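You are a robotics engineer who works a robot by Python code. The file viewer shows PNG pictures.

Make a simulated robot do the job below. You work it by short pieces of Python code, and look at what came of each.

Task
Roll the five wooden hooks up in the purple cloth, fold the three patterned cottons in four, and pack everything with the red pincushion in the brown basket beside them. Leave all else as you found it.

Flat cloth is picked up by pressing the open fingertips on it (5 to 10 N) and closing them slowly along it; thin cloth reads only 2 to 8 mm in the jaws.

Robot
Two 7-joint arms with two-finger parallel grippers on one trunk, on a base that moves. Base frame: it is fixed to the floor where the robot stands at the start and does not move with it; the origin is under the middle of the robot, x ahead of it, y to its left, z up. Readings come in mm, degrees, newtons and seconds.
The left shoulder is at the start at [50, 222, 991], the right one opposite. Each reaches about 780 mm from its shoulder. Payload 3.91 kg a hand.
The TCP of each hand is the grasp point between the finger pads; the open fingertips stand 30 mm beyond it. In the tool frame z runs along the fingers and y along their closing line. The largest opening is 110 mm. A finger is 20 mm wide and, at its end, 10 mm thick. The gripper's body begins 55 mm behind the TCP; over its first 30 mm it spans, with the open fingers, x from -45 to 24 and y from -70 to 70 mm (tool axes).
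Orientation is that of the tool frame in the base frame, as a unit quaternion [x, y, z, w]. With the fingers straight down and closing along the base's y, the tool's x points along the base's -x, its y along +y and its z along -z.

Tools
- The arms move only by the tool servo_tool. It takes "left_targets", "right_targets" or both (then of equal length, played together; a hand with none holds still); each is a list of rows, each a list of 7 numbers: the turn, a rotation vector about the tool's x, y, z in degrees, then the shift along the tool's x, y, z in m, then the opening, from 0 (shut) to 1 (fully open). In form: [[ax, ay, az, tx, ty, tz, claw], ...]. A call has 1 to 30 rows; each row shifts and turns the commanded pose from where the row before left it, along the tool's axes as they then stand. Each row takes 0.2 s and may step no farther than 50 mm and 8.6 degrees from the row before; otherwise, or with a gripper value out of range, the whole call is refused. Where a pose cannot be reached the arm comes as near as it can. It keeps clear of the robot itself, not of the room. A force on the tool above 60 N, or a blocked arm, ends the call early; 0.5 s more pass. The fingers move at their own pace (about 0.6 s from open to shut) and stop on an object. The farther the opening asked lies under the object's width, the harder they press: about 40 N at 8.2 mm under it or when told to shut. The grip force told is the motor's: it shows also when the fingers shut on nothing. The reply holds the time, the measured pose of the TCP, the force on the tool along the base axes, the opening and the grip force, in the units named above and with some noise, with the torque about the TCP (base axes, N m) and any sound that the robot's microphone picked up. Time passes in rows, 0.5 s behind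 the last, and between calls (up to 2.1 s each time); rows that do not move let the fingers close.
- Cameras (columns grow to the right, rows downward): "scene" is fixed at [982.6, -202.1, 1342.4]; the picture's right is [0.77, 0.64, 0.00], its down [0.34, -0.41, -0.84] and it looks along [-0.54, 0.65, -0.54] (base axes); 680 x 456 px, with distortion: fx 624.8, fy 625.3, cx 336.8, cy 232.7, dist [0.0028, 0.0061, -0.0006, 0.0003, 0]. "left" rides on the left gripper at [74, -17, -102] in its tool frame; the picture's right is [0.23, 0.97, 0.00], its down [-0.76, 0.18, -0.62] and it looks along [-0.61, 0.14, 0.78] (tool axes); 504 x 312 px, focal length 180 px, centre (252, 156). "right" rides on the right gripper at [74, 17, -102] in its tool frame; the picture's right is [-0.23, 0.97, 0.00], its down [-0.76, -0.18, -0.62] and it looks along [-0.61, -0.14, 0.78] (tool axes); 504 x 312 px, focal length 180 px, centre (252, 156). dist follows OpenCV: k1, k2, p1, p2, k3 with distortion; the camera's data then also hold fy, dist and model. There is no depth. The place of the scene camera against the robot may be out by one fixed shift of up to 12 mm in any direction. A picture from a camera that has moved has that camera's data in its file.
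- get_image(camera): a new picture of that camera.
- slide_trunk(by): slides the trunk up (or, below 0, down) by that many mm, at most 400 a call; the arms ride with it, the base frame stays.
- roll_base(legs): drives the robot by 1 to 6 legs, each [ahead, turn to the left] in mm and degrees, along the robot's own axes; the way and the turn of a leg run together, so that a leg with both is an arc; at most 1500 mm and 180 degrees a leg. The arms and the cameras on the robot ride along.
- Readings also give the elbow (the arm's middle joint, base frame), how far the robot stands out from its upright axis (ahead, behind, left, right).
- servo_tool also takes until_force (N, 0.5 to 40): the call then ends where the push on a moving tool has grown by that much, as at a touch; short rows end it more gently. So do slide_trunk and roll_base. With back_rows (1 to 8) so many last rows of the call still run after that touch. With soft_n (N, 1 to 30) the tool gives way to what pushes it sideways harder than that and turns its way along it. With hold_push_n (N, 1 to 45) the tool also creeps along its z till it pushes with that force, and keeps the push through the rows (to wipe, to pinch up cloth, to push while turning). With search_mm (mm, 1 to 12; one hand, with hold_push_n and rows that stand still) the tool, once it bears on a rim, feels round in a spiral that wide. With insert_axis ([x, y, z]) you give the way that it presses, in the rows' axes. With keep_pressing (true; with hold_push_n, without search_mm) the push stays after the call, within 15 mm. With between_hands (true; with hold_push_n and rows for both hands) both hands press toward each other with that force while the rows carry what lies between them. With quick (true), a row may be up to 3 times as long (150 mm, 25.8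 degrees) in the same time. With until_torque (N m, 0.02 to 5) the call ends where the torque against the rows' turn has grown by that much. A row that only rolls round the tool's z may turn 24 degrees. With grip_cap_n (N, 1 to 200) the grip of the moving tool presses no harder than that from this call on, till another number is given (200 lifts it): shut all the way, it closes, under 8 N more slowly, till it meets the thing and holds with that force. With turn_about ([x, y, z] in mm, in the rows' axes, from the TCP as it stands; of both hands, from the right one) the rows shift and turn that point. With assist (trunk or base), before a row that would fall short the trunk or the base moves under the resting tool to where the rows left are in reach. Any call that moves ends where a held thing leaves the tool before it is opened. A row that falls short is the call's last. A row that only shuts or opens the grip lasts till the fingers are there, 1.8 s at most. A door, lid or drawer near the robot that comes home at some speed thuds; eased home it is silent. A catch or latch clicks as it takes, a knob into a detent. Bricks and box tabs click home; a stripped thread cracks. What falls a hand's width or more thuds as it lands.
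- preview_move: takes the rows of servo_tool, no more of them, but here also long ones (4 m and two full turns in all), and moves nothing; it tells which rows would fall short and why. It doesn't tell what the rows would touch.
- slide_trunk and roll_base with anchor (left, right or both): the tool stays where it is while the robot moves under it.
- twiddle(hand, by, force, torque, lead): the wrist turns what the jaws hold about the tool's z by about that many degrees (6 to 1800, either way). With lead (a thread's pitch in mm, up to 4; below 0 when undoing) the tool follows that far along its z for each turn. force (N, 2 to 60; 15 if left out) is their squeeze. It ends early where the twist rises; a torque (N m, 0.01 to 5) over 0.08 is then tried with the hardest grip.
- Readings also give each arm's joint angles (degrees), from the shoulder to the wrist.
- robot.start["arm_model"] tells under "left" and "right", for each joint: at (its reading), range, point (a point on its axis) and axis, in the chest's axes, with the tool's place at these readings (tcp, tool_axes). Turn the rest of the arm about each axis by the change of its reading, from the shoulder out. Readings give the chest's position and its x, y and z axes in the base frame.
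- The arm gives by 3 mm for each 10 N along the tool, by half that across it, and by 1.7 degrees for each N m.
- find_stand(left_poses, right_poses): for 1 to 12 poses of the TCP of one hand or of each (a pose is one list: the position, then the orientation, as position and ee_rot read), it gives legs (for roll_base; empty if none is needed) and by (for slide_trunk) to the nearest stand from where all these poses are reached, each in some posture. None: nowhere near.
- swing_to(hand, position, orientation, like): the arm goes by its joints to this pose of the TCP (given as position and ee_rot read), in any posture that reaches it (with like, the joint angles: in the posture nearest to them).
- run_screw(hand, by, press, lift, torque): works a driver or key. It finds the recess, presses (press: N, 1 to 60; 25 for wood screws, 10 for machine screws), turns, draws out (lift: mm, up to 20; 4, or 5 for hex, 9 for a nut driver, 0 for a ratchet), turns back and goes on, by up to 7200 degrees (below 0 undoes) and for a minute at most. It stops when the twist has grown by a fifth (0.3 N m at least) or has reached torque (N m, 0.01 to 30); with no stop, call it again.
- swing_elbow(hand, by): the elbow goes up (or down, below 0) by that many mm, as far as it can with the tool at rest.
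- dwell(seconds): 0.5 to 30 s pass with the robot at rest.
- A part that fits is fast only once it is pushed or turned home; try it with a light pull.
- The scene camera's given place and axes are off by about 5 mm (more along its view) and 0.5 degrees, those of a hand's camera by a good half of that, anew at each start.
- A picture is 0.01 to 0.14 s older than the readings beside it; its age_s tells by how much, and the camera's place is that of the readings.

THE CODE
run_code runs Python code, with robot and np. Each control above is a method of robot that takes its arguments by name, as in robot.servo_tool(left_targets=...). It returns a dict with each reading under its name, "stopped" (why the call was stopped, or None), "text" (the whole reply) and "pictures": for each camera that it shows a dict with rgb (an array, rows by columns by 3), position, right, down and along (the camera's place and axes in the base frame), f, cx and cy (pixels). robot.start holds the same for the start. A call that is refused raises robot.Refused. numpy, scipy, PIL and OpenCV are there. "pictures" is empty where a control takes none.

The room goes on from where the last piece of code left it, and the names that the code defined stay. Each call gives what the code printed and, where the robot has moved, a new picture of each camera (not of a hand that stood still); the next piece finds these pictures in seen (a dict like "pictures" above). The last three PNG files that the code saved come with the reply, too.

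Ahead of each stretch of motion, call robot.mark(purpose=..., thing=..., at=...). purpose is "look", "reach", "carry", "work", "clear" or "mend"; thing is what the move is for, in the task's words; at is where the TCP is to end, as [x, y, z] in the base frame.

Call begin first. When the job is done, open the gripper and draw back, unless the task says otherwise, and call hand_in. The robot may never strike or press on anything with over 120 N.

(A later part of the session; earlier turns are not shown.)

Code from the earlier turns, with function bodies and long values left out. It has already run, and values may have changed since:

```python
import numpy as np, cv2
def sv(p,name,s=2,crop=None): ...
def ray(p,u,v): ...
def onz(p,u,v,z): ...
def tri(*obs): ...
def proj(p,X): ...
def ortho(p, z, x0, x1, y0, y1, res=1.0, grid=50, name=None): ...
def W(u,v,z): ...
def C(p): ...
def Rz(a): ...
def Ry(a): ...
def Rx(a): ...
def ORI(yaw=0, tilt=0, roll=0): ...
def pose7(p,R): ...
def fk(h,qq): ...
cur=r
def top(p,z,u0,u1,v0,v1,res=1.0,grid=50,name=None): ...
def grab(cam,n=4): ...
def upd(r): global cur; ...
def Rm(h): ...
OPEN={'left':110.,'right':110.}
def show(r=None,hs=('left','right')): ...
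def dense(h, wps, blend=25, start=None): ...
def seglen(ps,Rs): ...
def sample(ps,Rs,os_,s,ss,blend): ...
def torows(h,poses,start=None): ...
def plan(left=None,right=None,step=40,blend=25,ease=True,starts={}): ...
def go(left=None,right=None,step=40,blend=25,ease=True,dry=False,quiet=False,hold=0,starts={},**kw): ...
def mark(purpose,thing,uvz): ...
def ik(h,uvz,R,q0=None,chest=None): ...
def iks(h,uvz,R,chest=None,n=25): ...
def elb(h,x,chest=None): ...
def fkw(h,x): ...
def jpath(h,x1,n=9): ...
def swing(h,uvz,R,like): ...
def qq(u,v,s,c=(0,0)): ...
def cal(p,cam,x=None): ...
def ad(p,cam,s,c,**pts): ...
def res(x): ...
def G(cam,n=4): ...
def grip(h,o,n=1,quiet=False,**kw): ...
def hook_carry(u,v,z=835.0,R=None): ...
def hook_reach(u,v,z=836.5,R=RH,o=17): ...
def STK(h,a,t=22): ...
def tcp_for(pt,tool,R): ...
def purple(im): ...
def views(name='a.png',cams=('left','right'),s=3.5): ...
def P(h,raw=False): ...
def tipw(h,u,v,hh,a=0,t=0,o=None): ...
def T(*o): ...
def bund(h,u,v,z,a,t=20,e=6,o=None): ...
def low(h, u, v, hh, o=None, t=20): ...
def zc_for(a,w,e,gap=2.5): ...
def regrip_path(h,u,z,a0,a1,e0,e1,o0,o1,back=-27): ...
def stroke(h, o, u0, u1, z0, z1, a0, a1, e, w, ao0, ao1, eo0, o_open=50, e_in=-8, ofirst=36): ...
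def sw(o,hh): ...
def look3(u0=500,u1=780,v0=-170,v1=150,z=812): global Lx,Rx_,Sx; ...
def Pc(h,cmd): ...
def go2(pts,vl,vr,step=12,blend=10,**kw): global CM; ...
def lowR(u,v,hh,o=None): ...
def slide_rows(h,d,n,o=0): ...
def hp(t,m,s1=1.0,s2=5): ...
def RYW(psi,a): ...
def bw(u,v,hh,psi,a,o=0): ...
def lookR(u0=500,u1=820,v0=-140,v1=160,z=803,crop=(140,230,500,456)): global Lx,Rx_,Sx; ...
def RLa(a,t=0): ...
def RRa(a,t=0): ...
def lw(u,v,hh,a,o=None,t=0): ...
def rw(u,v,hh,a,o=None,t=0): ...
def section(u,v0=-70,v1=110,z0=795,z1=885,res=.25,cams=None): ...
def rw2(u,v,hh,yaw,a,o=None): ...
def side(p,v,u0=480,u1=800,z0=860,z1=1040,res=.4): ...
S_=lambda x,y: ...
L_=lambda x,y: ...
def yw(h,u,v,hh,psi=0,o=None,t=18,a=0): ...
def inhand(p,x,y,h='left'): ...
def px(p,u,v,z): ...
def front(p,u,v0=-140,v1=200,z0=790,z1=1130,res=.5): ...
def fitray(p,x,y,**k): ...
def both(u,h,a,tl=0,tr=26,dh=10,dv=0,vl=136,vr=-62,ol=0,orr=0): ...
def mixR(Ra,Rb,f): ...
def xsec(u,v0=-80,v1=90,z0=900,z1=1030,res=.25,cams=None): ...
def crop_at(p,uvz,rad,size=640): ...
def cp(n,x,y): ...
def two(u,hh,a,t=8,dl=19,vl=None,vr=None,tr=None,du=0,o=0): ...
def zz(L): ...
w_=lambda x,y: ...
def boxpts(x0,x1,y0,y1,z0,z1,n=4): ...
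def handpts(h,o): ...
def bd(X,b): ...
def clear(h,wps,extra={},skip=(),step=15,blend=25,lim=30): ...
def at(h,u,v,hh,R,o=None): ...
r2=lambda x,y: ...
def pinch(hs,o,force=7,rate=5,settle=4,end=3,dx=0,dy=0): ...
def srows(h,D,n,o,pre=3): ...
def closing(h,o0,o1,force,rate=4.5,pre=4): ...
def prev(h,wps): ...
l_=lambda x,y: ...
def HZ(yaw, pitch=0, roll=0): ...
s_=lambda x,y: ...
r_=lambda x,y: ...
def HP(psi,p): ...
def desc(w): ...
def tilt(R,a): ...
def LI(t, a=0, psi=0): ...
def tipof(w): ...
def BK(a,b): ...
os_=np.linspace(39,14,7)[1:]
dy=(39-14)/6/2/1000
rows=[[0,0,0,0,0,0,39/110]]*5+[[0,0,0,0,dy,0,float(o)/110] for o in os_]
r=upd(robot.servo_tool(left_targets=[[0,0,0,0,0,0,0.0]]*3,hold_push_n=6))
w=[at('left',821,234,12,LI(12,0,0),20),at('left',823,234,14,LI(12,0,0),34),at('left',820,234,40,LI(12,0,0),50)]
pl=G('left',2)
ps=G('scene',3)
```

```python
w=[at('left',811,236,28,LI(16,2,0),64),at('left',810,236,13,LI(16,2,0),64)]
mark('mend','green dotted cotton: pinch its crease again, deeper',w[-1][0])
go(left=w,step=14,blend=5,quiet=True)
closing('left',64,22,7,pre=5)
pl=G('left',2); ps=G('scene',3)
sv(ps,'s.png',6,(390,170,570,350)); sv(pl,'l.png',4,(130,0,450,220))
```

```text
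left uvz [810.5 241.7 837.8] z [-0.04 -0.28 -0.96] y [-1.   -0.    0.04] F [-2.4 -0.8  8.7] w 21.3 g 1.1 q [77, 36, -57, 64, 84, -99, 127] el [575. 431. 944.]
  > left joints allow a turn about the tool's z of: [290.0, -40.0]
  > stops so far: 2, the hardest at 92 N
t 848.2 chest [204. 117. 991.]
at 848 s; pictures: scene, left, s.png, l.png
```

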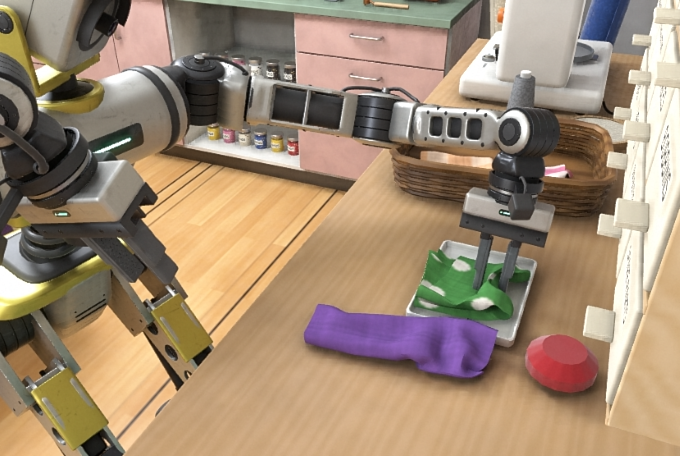

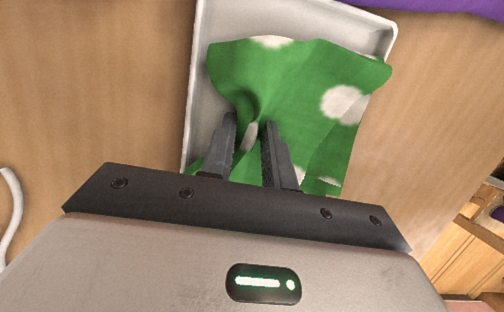

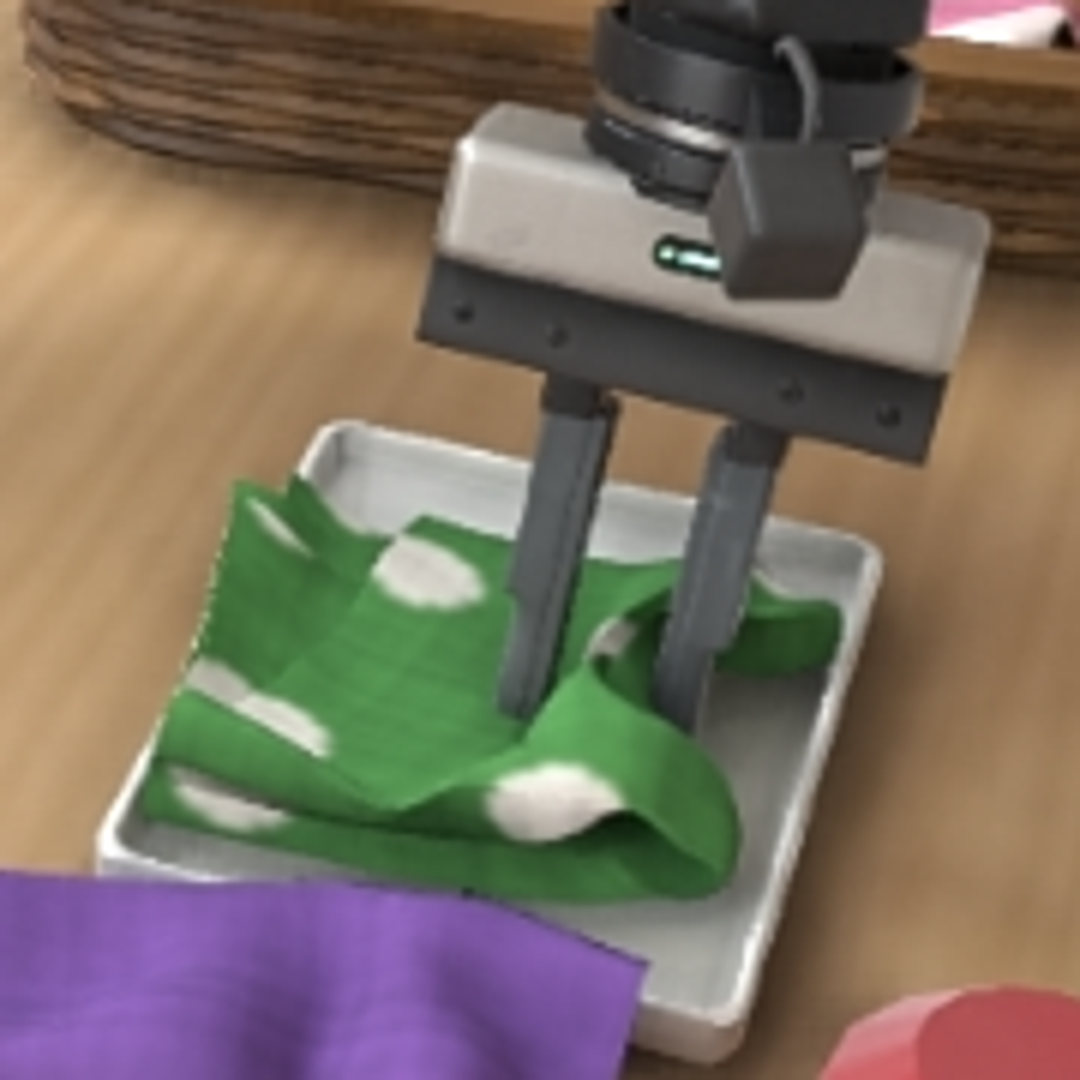

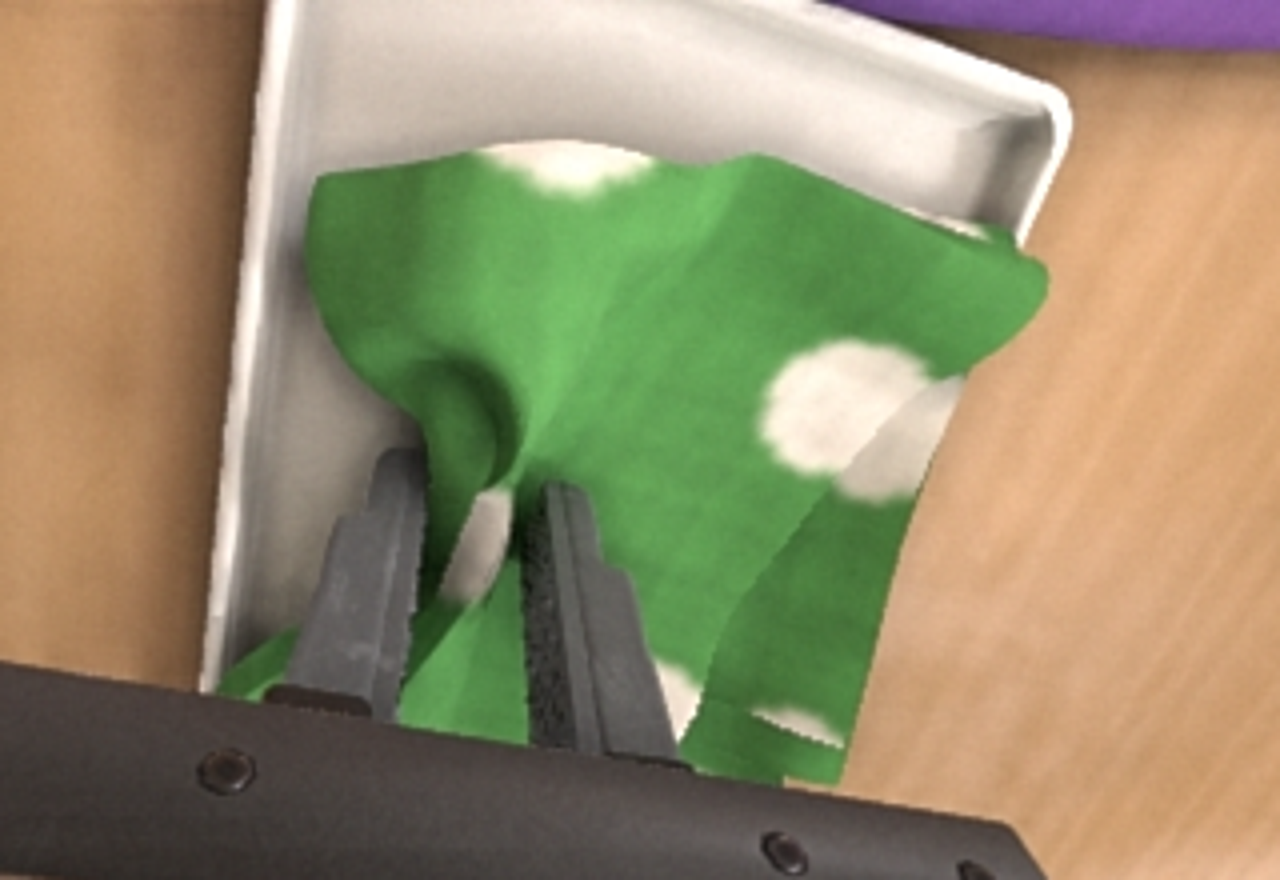

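```python
r=upd(robot.servo_tool(left_targets=[[0,0,0,0,0,0,0.0]]*3,hold_push_n=6)); OPEN['left']=0; show(r,('left',))
pl=G('left',2); ps=G('scene',3)
sv(ps,'s.png',6,(390,170,570,350)); sv(pl,'l.png',4,(130,0,450,220))
```

```text
left uvz [811.  242.2 838.3] z [-0.03 -0.28 -0.96] y [-1.   -0.    0.04] F [-0.5 -1.5  7.3] w 3.9 g 39.5 q [77, 36, -57, 64, 84, -99, 127] el [575. 432. 944.]
  > left joints allow a turn about the tool's z of: [290.0, -40.0]
  > stops so far: 2, the hardest at 92 N
t 849.7 chest [205. 117. 991.]
at 850 s; pictures: scene, left, s.png, l.png
```

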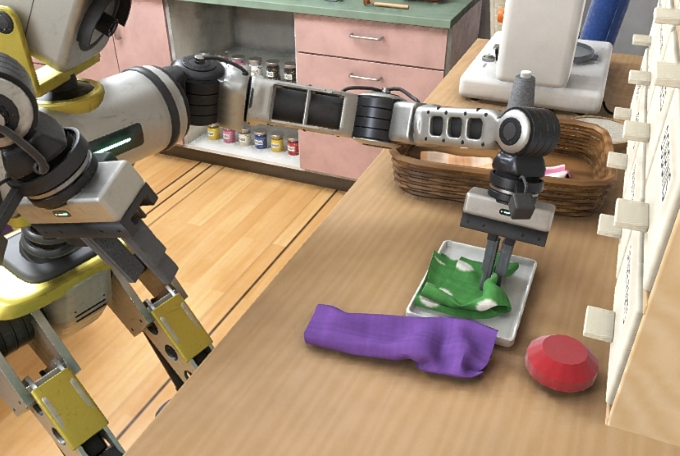

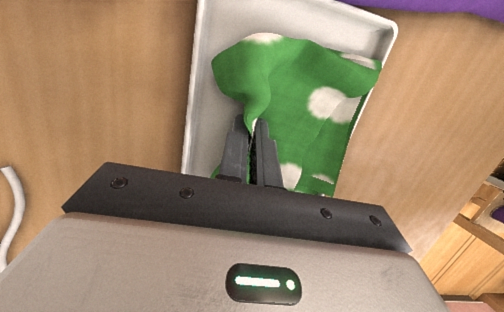

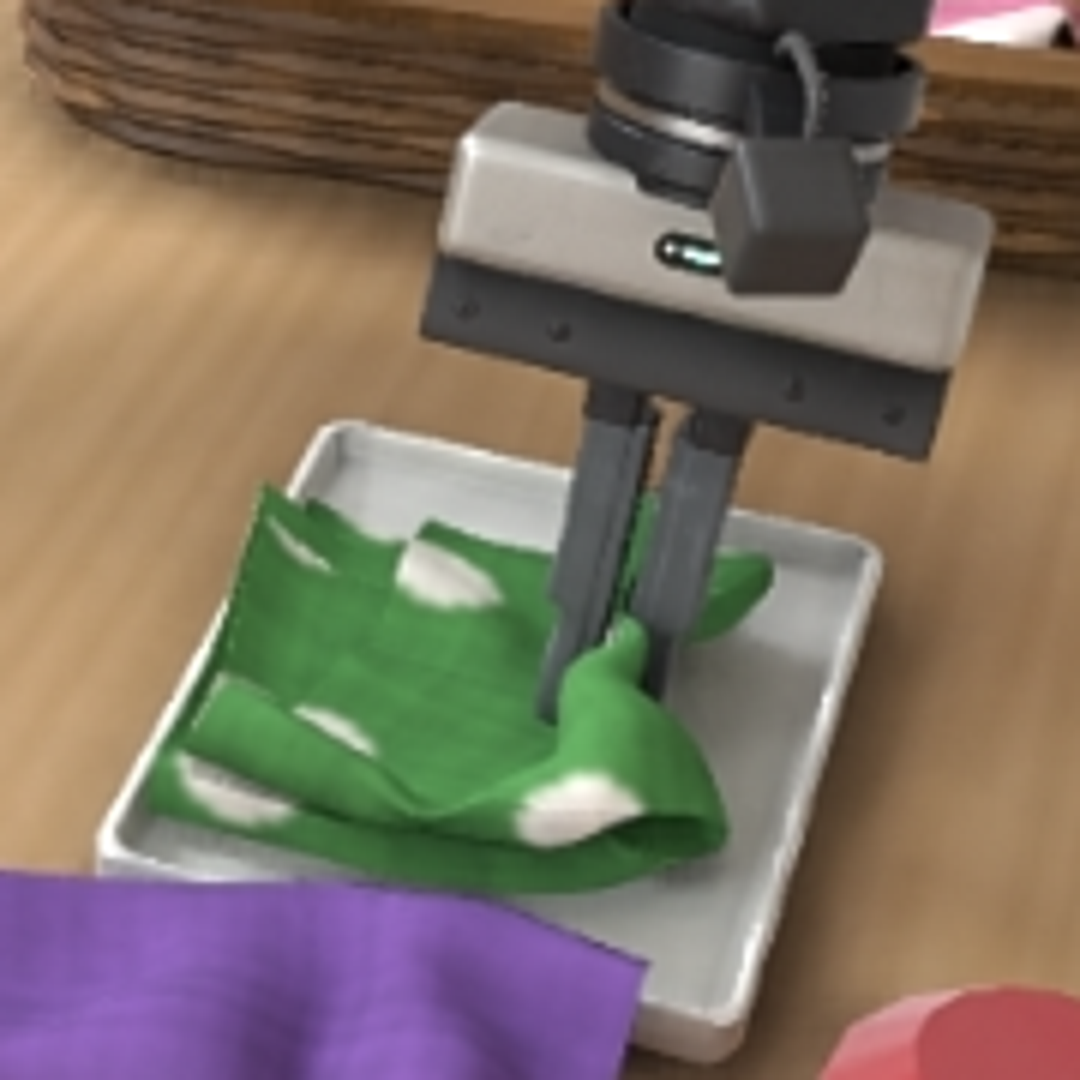

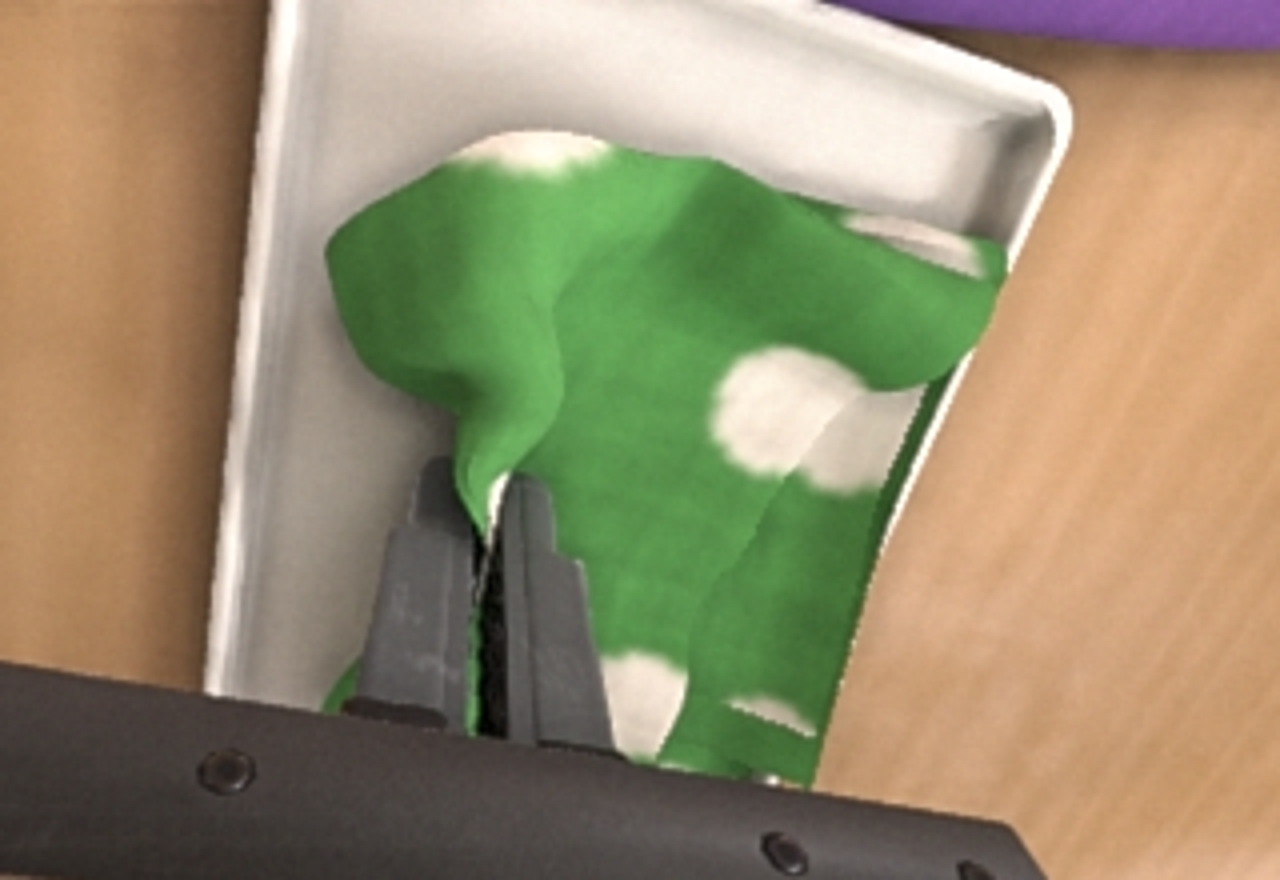

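```python
w=[at('left',807,237,40,LI(16,1,0),0),at('left',785,240,85,LI(16,0,0),0),at('left',760,255,125,LI(16,-3,0),0)]
mark('carry','green dotted cotton, folded in four, to the brown basket',w[-1][0])
go(left=w,step=22)
pl=G('left',2); ps=G('scene',3); pr=G('right',2)
sv(ps,'s.png',6,(390,130,570,330)); sv(pl,'l.png',4,(130,0,450,220))
```

```text
left uvz [758.2 263.8 953.2] z [ 0.05 -0.27 -0.96] y [-1.   -0.   -0.05] F [-0.5 -1.6  0.1] w 3.4 g 40.1 q [89, 47, -60, 81, 94, -105, 138] el [555. 480. 999.]
  > left joints allow a turn about the tool's z of: [310.0, -30.0]
  > stops so far: 2, the hardest at 92 N
t 851.7 chest [205. 117. 993.]
at 852 s; pictures: scene, left, s.png, l.png
```

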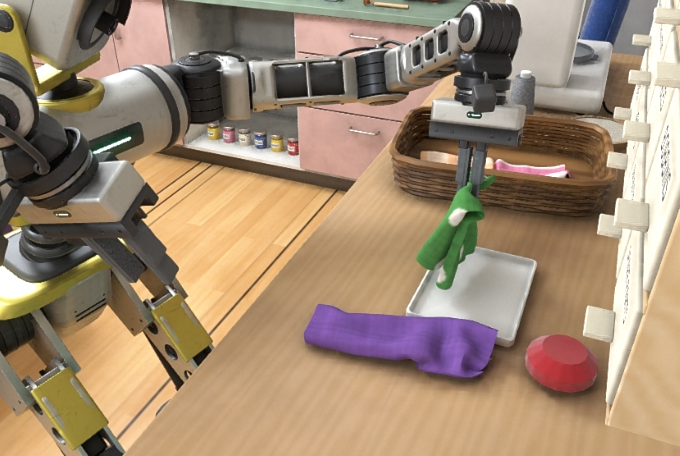

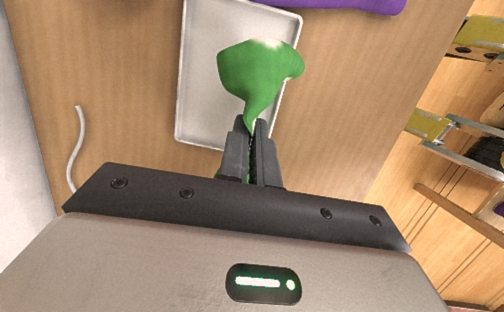

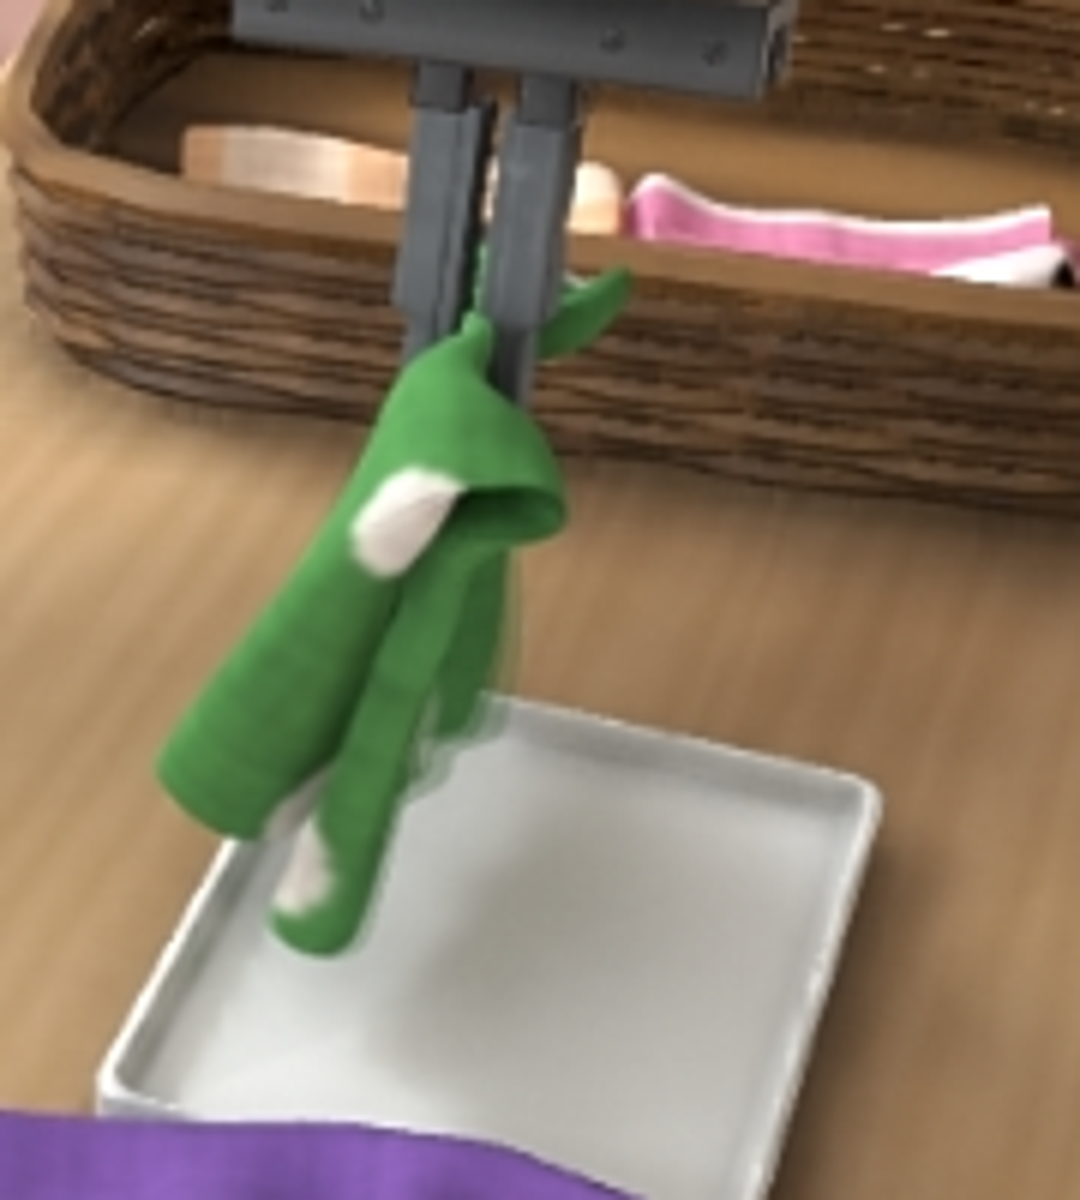

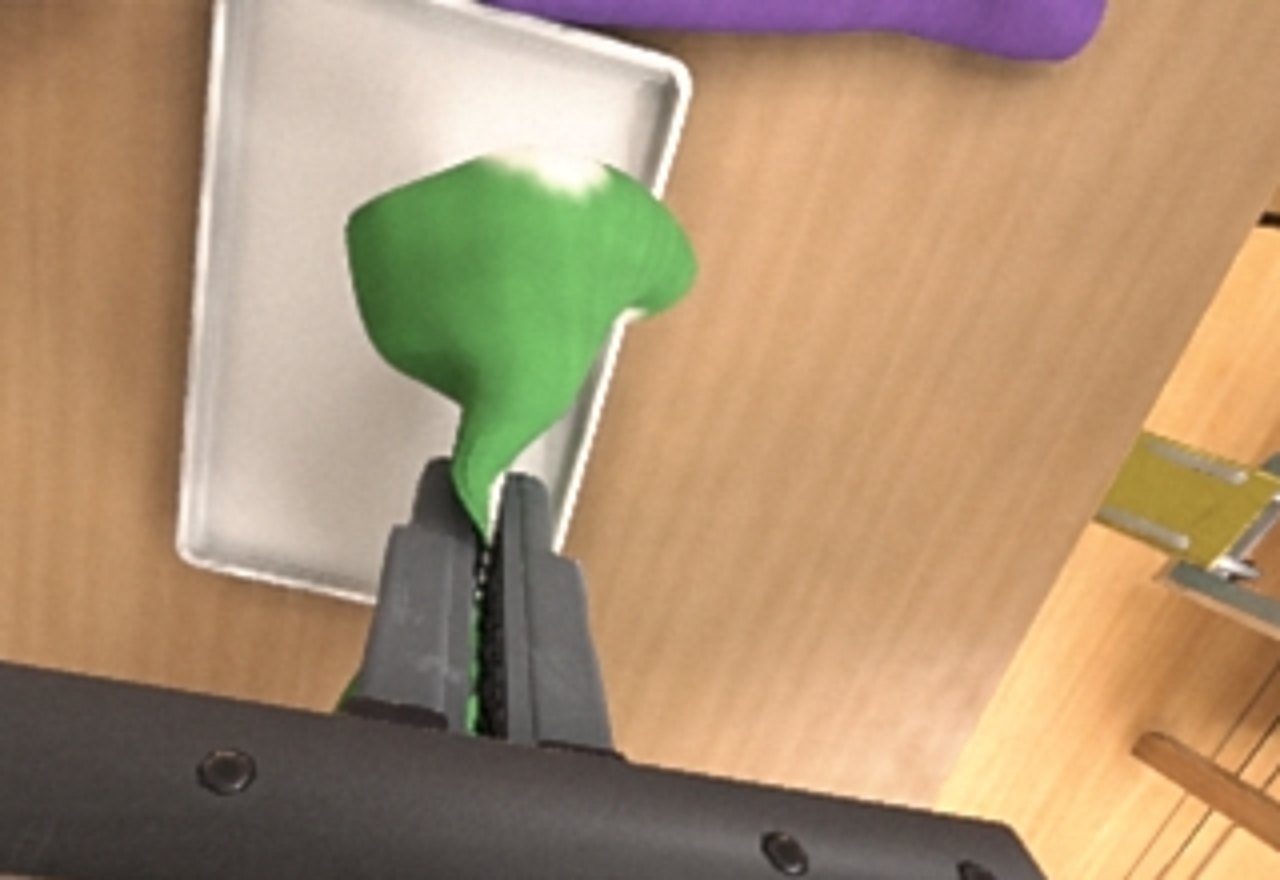

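```python
c1=[at('left',630,350,150,LI(16,-10,0),0),at('left',538,440,152,LI(18,-16,0),0),at('left',524,536,150,LI(20,-16,3),0)]
c2=[at('left',*BK(-170,-40),122,LI(18,-12,5),0),at('left',*BK(-122,-40),100,LI(17,-7,6),0),at('left',*BK(-82,-40),82,LI(16,-3,6),0),at('left',*BK(-58,-40),58,LI(16,0,6),0),at('left',*BK(-45,-40),30,LI(16,2,6),0)]
prev('left',c1+c2)
r=go(left=c1,step=34,dry=True)
if 'short' not in r['text']:
    mark('carry','green dotted cotton, folded in four, into the brown basket',c2[-1][0])
    go(left=c1,step=34,quiet=True)
    ps=G('scene',1); sv(ps,'s0.png',6,(300,20,500,200))
    go(left=c2,step=15)
    pl=G('left',2); ps=G('scene',2)
    sv(ps,'s.png',5,(390,50,630,230)); sv(pl,'l.png',3)
```

```text
left every row is in reach
13 rows: every row is in reach
left uvz [702.1 566.  859.2] z [-0.   -0.28 -0.96] y [-0.99 -0.1   0.03] F [-1.4 -1.7  1.4] w 3.4 g 40.1 q [74, 82, -61, 71, 100, -102, 99] el [420. 596. 985.]
  > left joints allow a turn about the tool's z of: [270.0, -70.0]
  > stops so far: 2, the hardest at 92 N
t 860.3 chest [205. 117. 991.]
at 860 s; pictures: scene, left, s0.png, s.png, l.png
```

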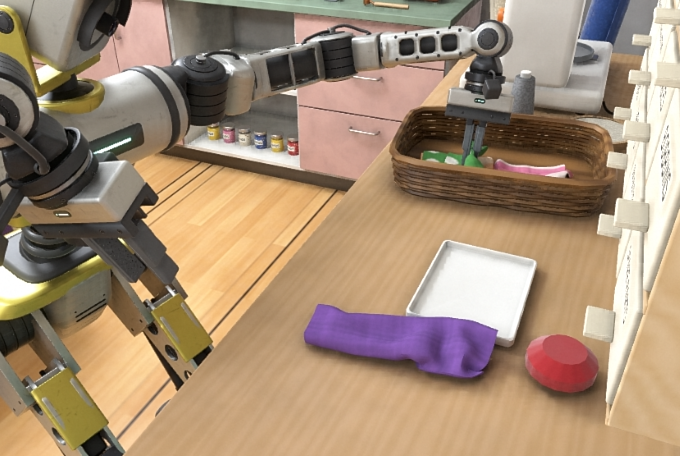

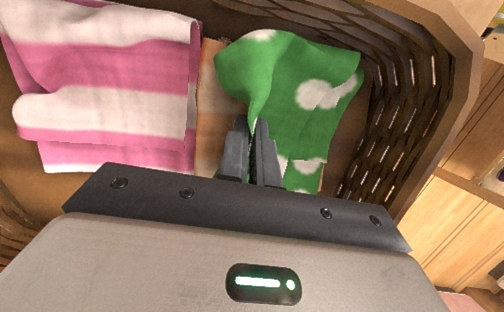

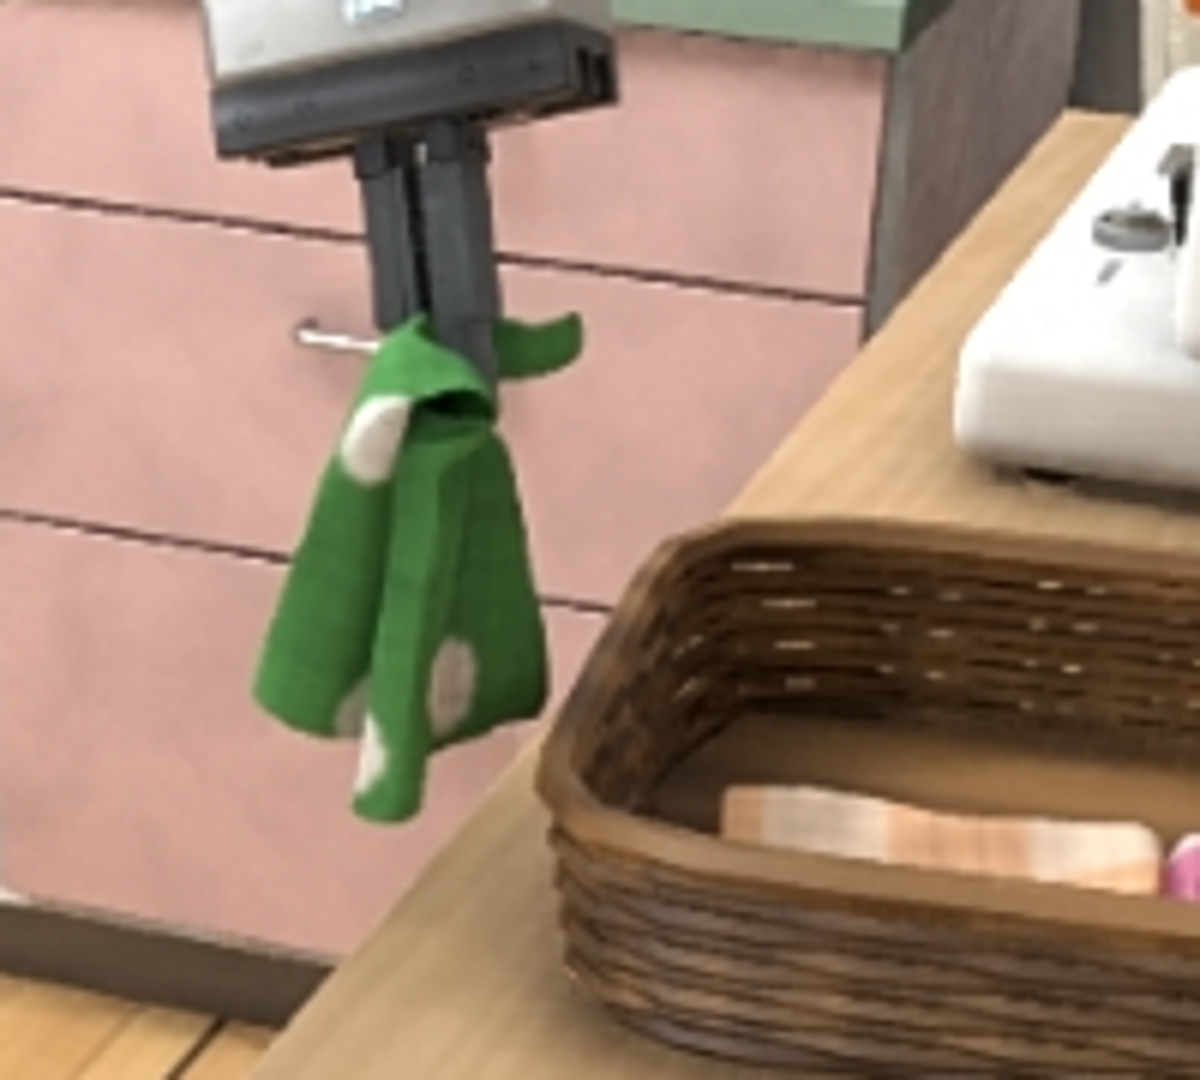

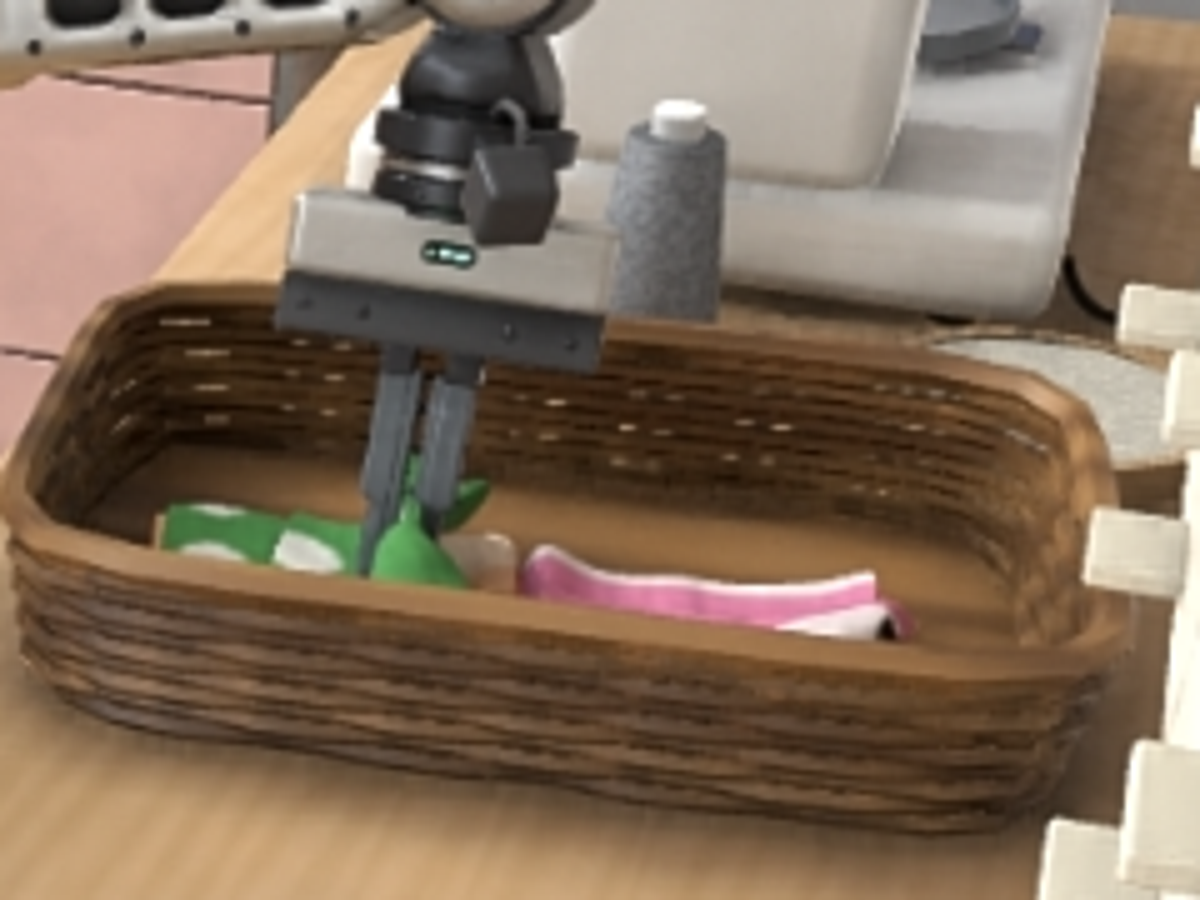

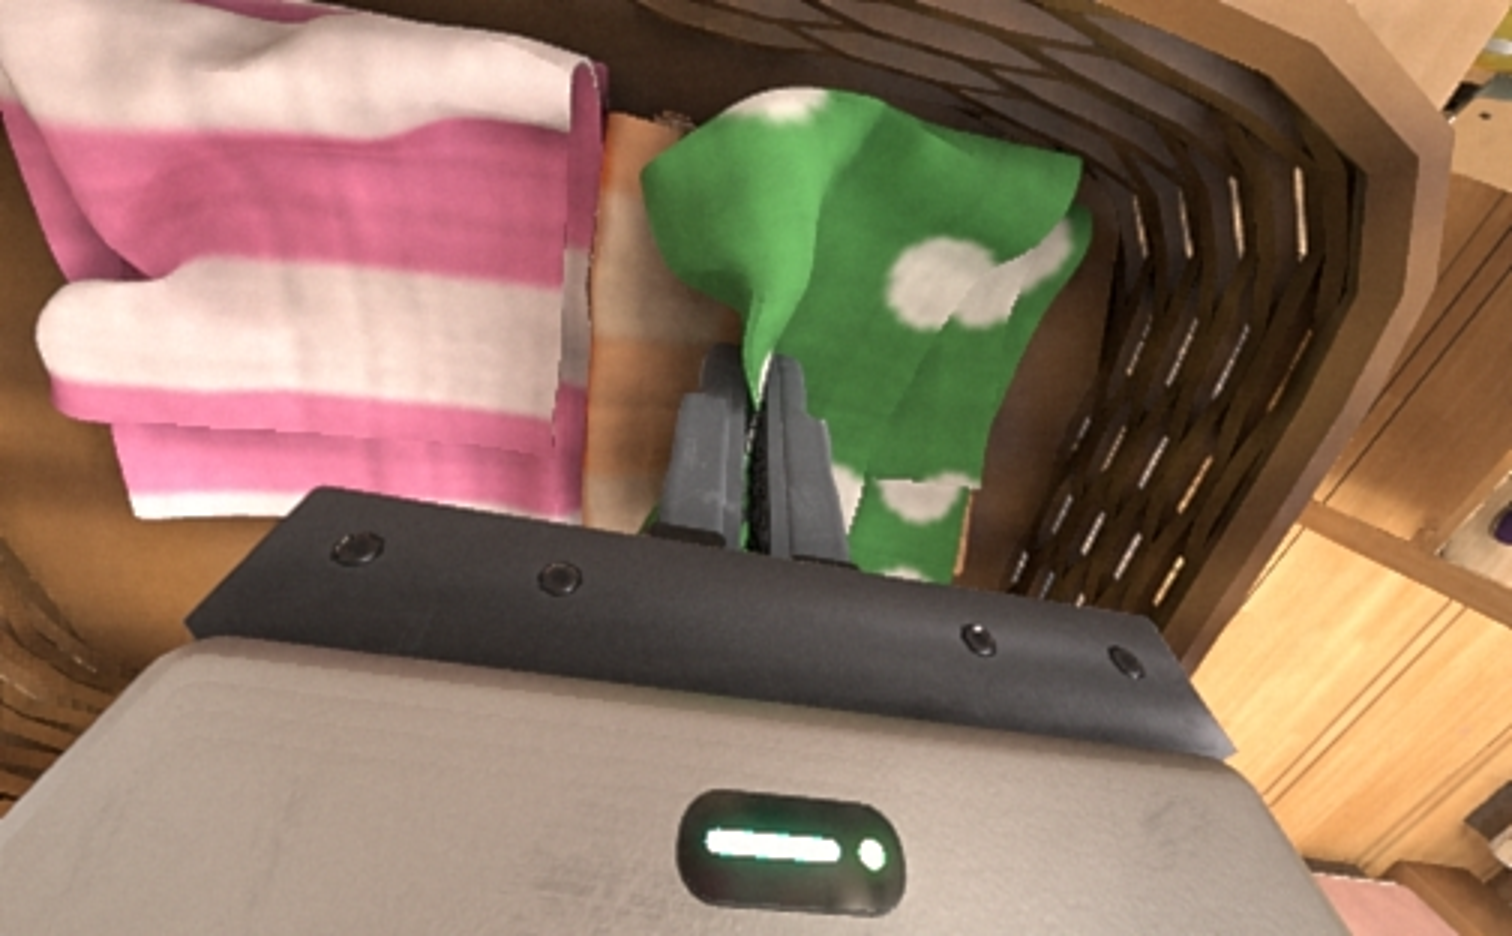

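```python
rl=[at('left',*BK(-33,-40),30,LI(16,0,6),28),at('left',*BK(-17,-40),33,LI(16,-3,6),58)]
mark('clear','green dotted cotton in the basket',rl[-1][0])
go(left=rl,step=7,blend=0,ease=False)
pl=G('left',2); ps=G('scene',2)
sv(ps,'s.png',8,(400,110,560,200)); sv(pl,'l.png',3)
```

```text
left uvz [726.9 569.7 863.1] z [ 0.08 -0.27 -0.96] y [-0.99 -0.1  -0.05] F [-1.1 -1.5  0.3] w 58.5 g 0.0 q [75, 79, -60, 67, 97, -99, 97] el [432. 592. 983.]
  > left joints allow a turn about the tool's z of: [270.0, -70.0]
  > stops so far: 2, the hardest at 92 N
t 861.5 chest [205. 117. 991.]
at 861 s; pictures: scene, left, s.png, l.png
```

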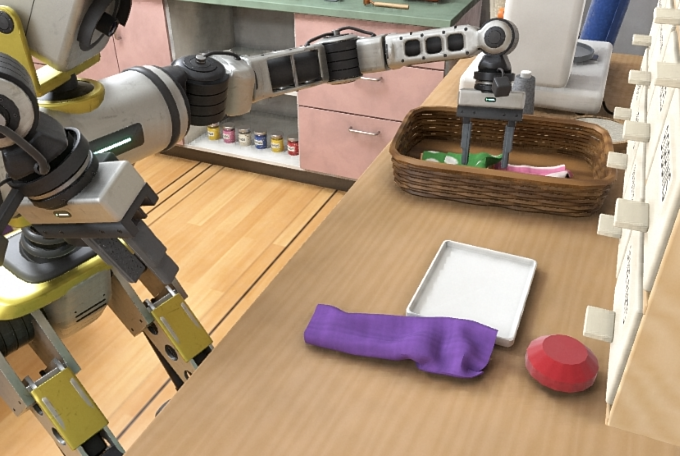

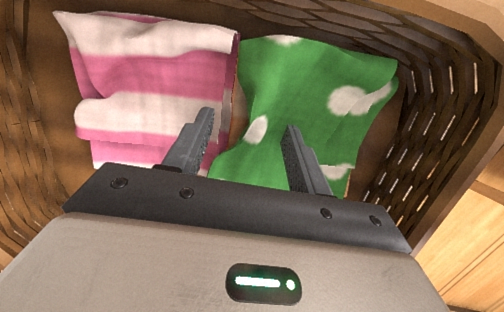

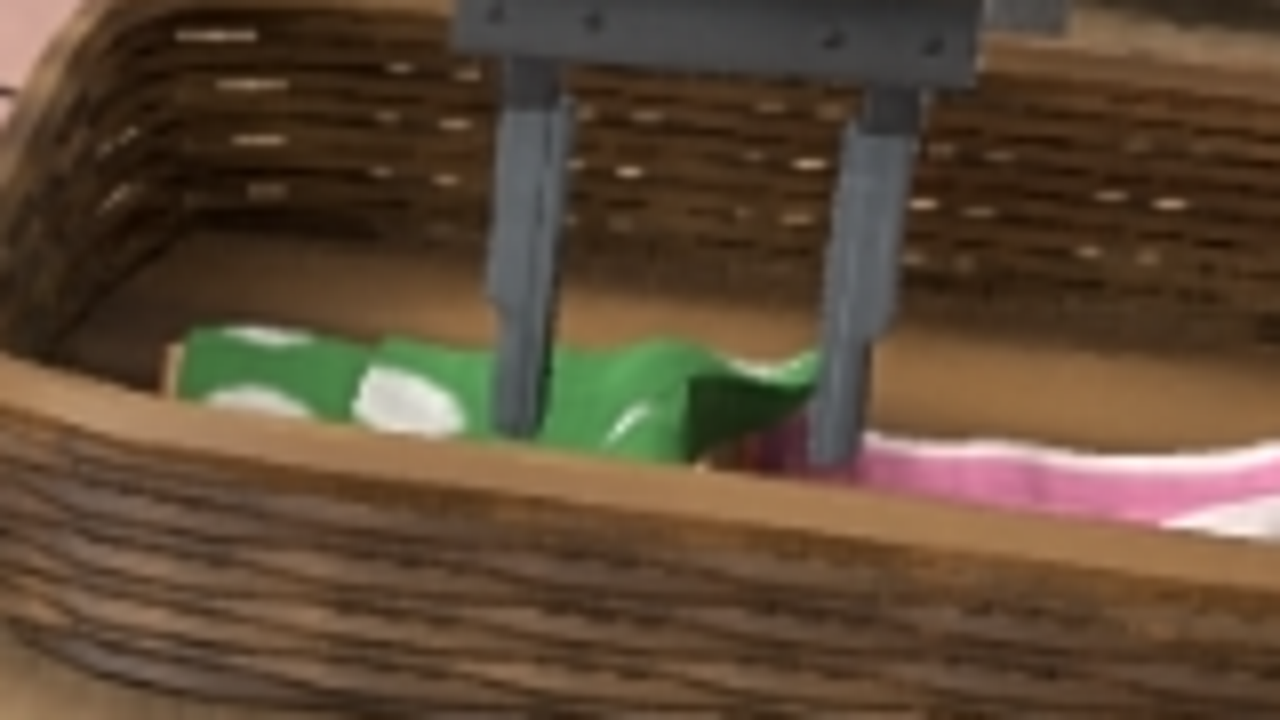

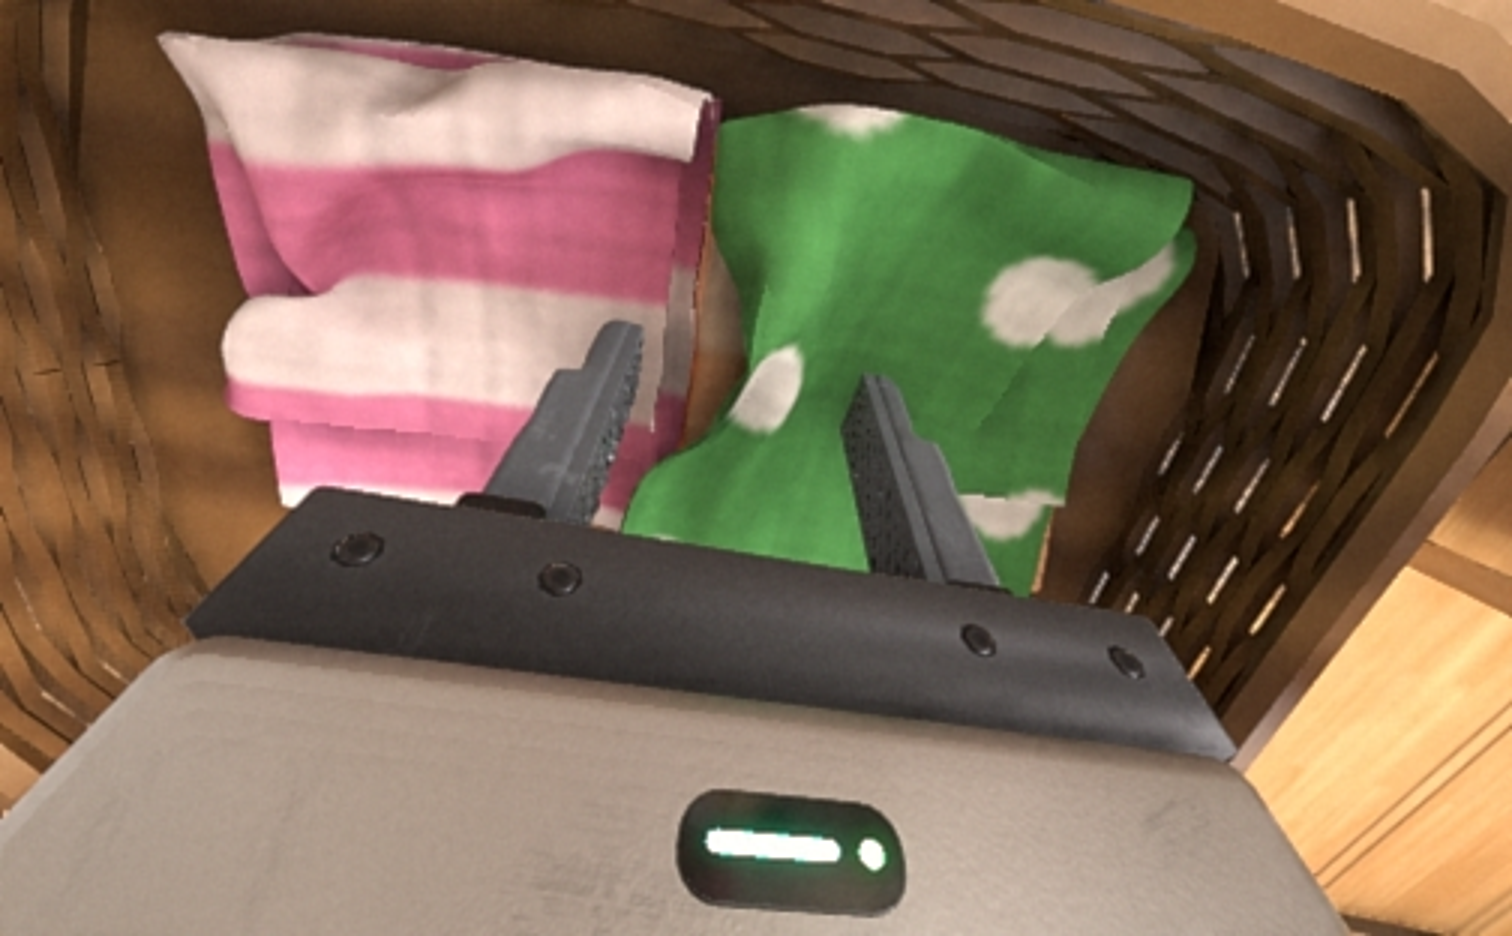

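```python
rl=[at('left',*BK(-14,-40),65,LI(16,-4,6),58),at('left',*BK(-22,-46),112,LI(20,-6,6),70)]
mark('clear','green dotted cotton in the basket',rl[-1][0])
go(left=rl,step=26,blend=10)
pl=G('left',4); ps=G('scene',4)
sv(ps,'s.png',8,(400,110,600,200)); sv(pl,'l.png',4,(130,40,420,240)); top(pl,820,580,900,460,700,.3,20,'t.png')
```

```text
left uvz [721.2 565.2 941.6] z [ 0.14 -0.34 -0.93] y [-0.99 -0.11 -0.11] F [-1.2 -1.5 -0.2] w 70.3 g 0.0 q [84, 78, -54, 65, 96, -109, 99] el [438. 589. 995.]
  > left joints allow a turn about the tool's z of: [270.0, -70.0]
  > stops so far: 2, the hardest at 92 N
t 863.1 chest [205. 117. 991.]
at 863 s; pictures: scene, left, s.png, l.png, t.png
```

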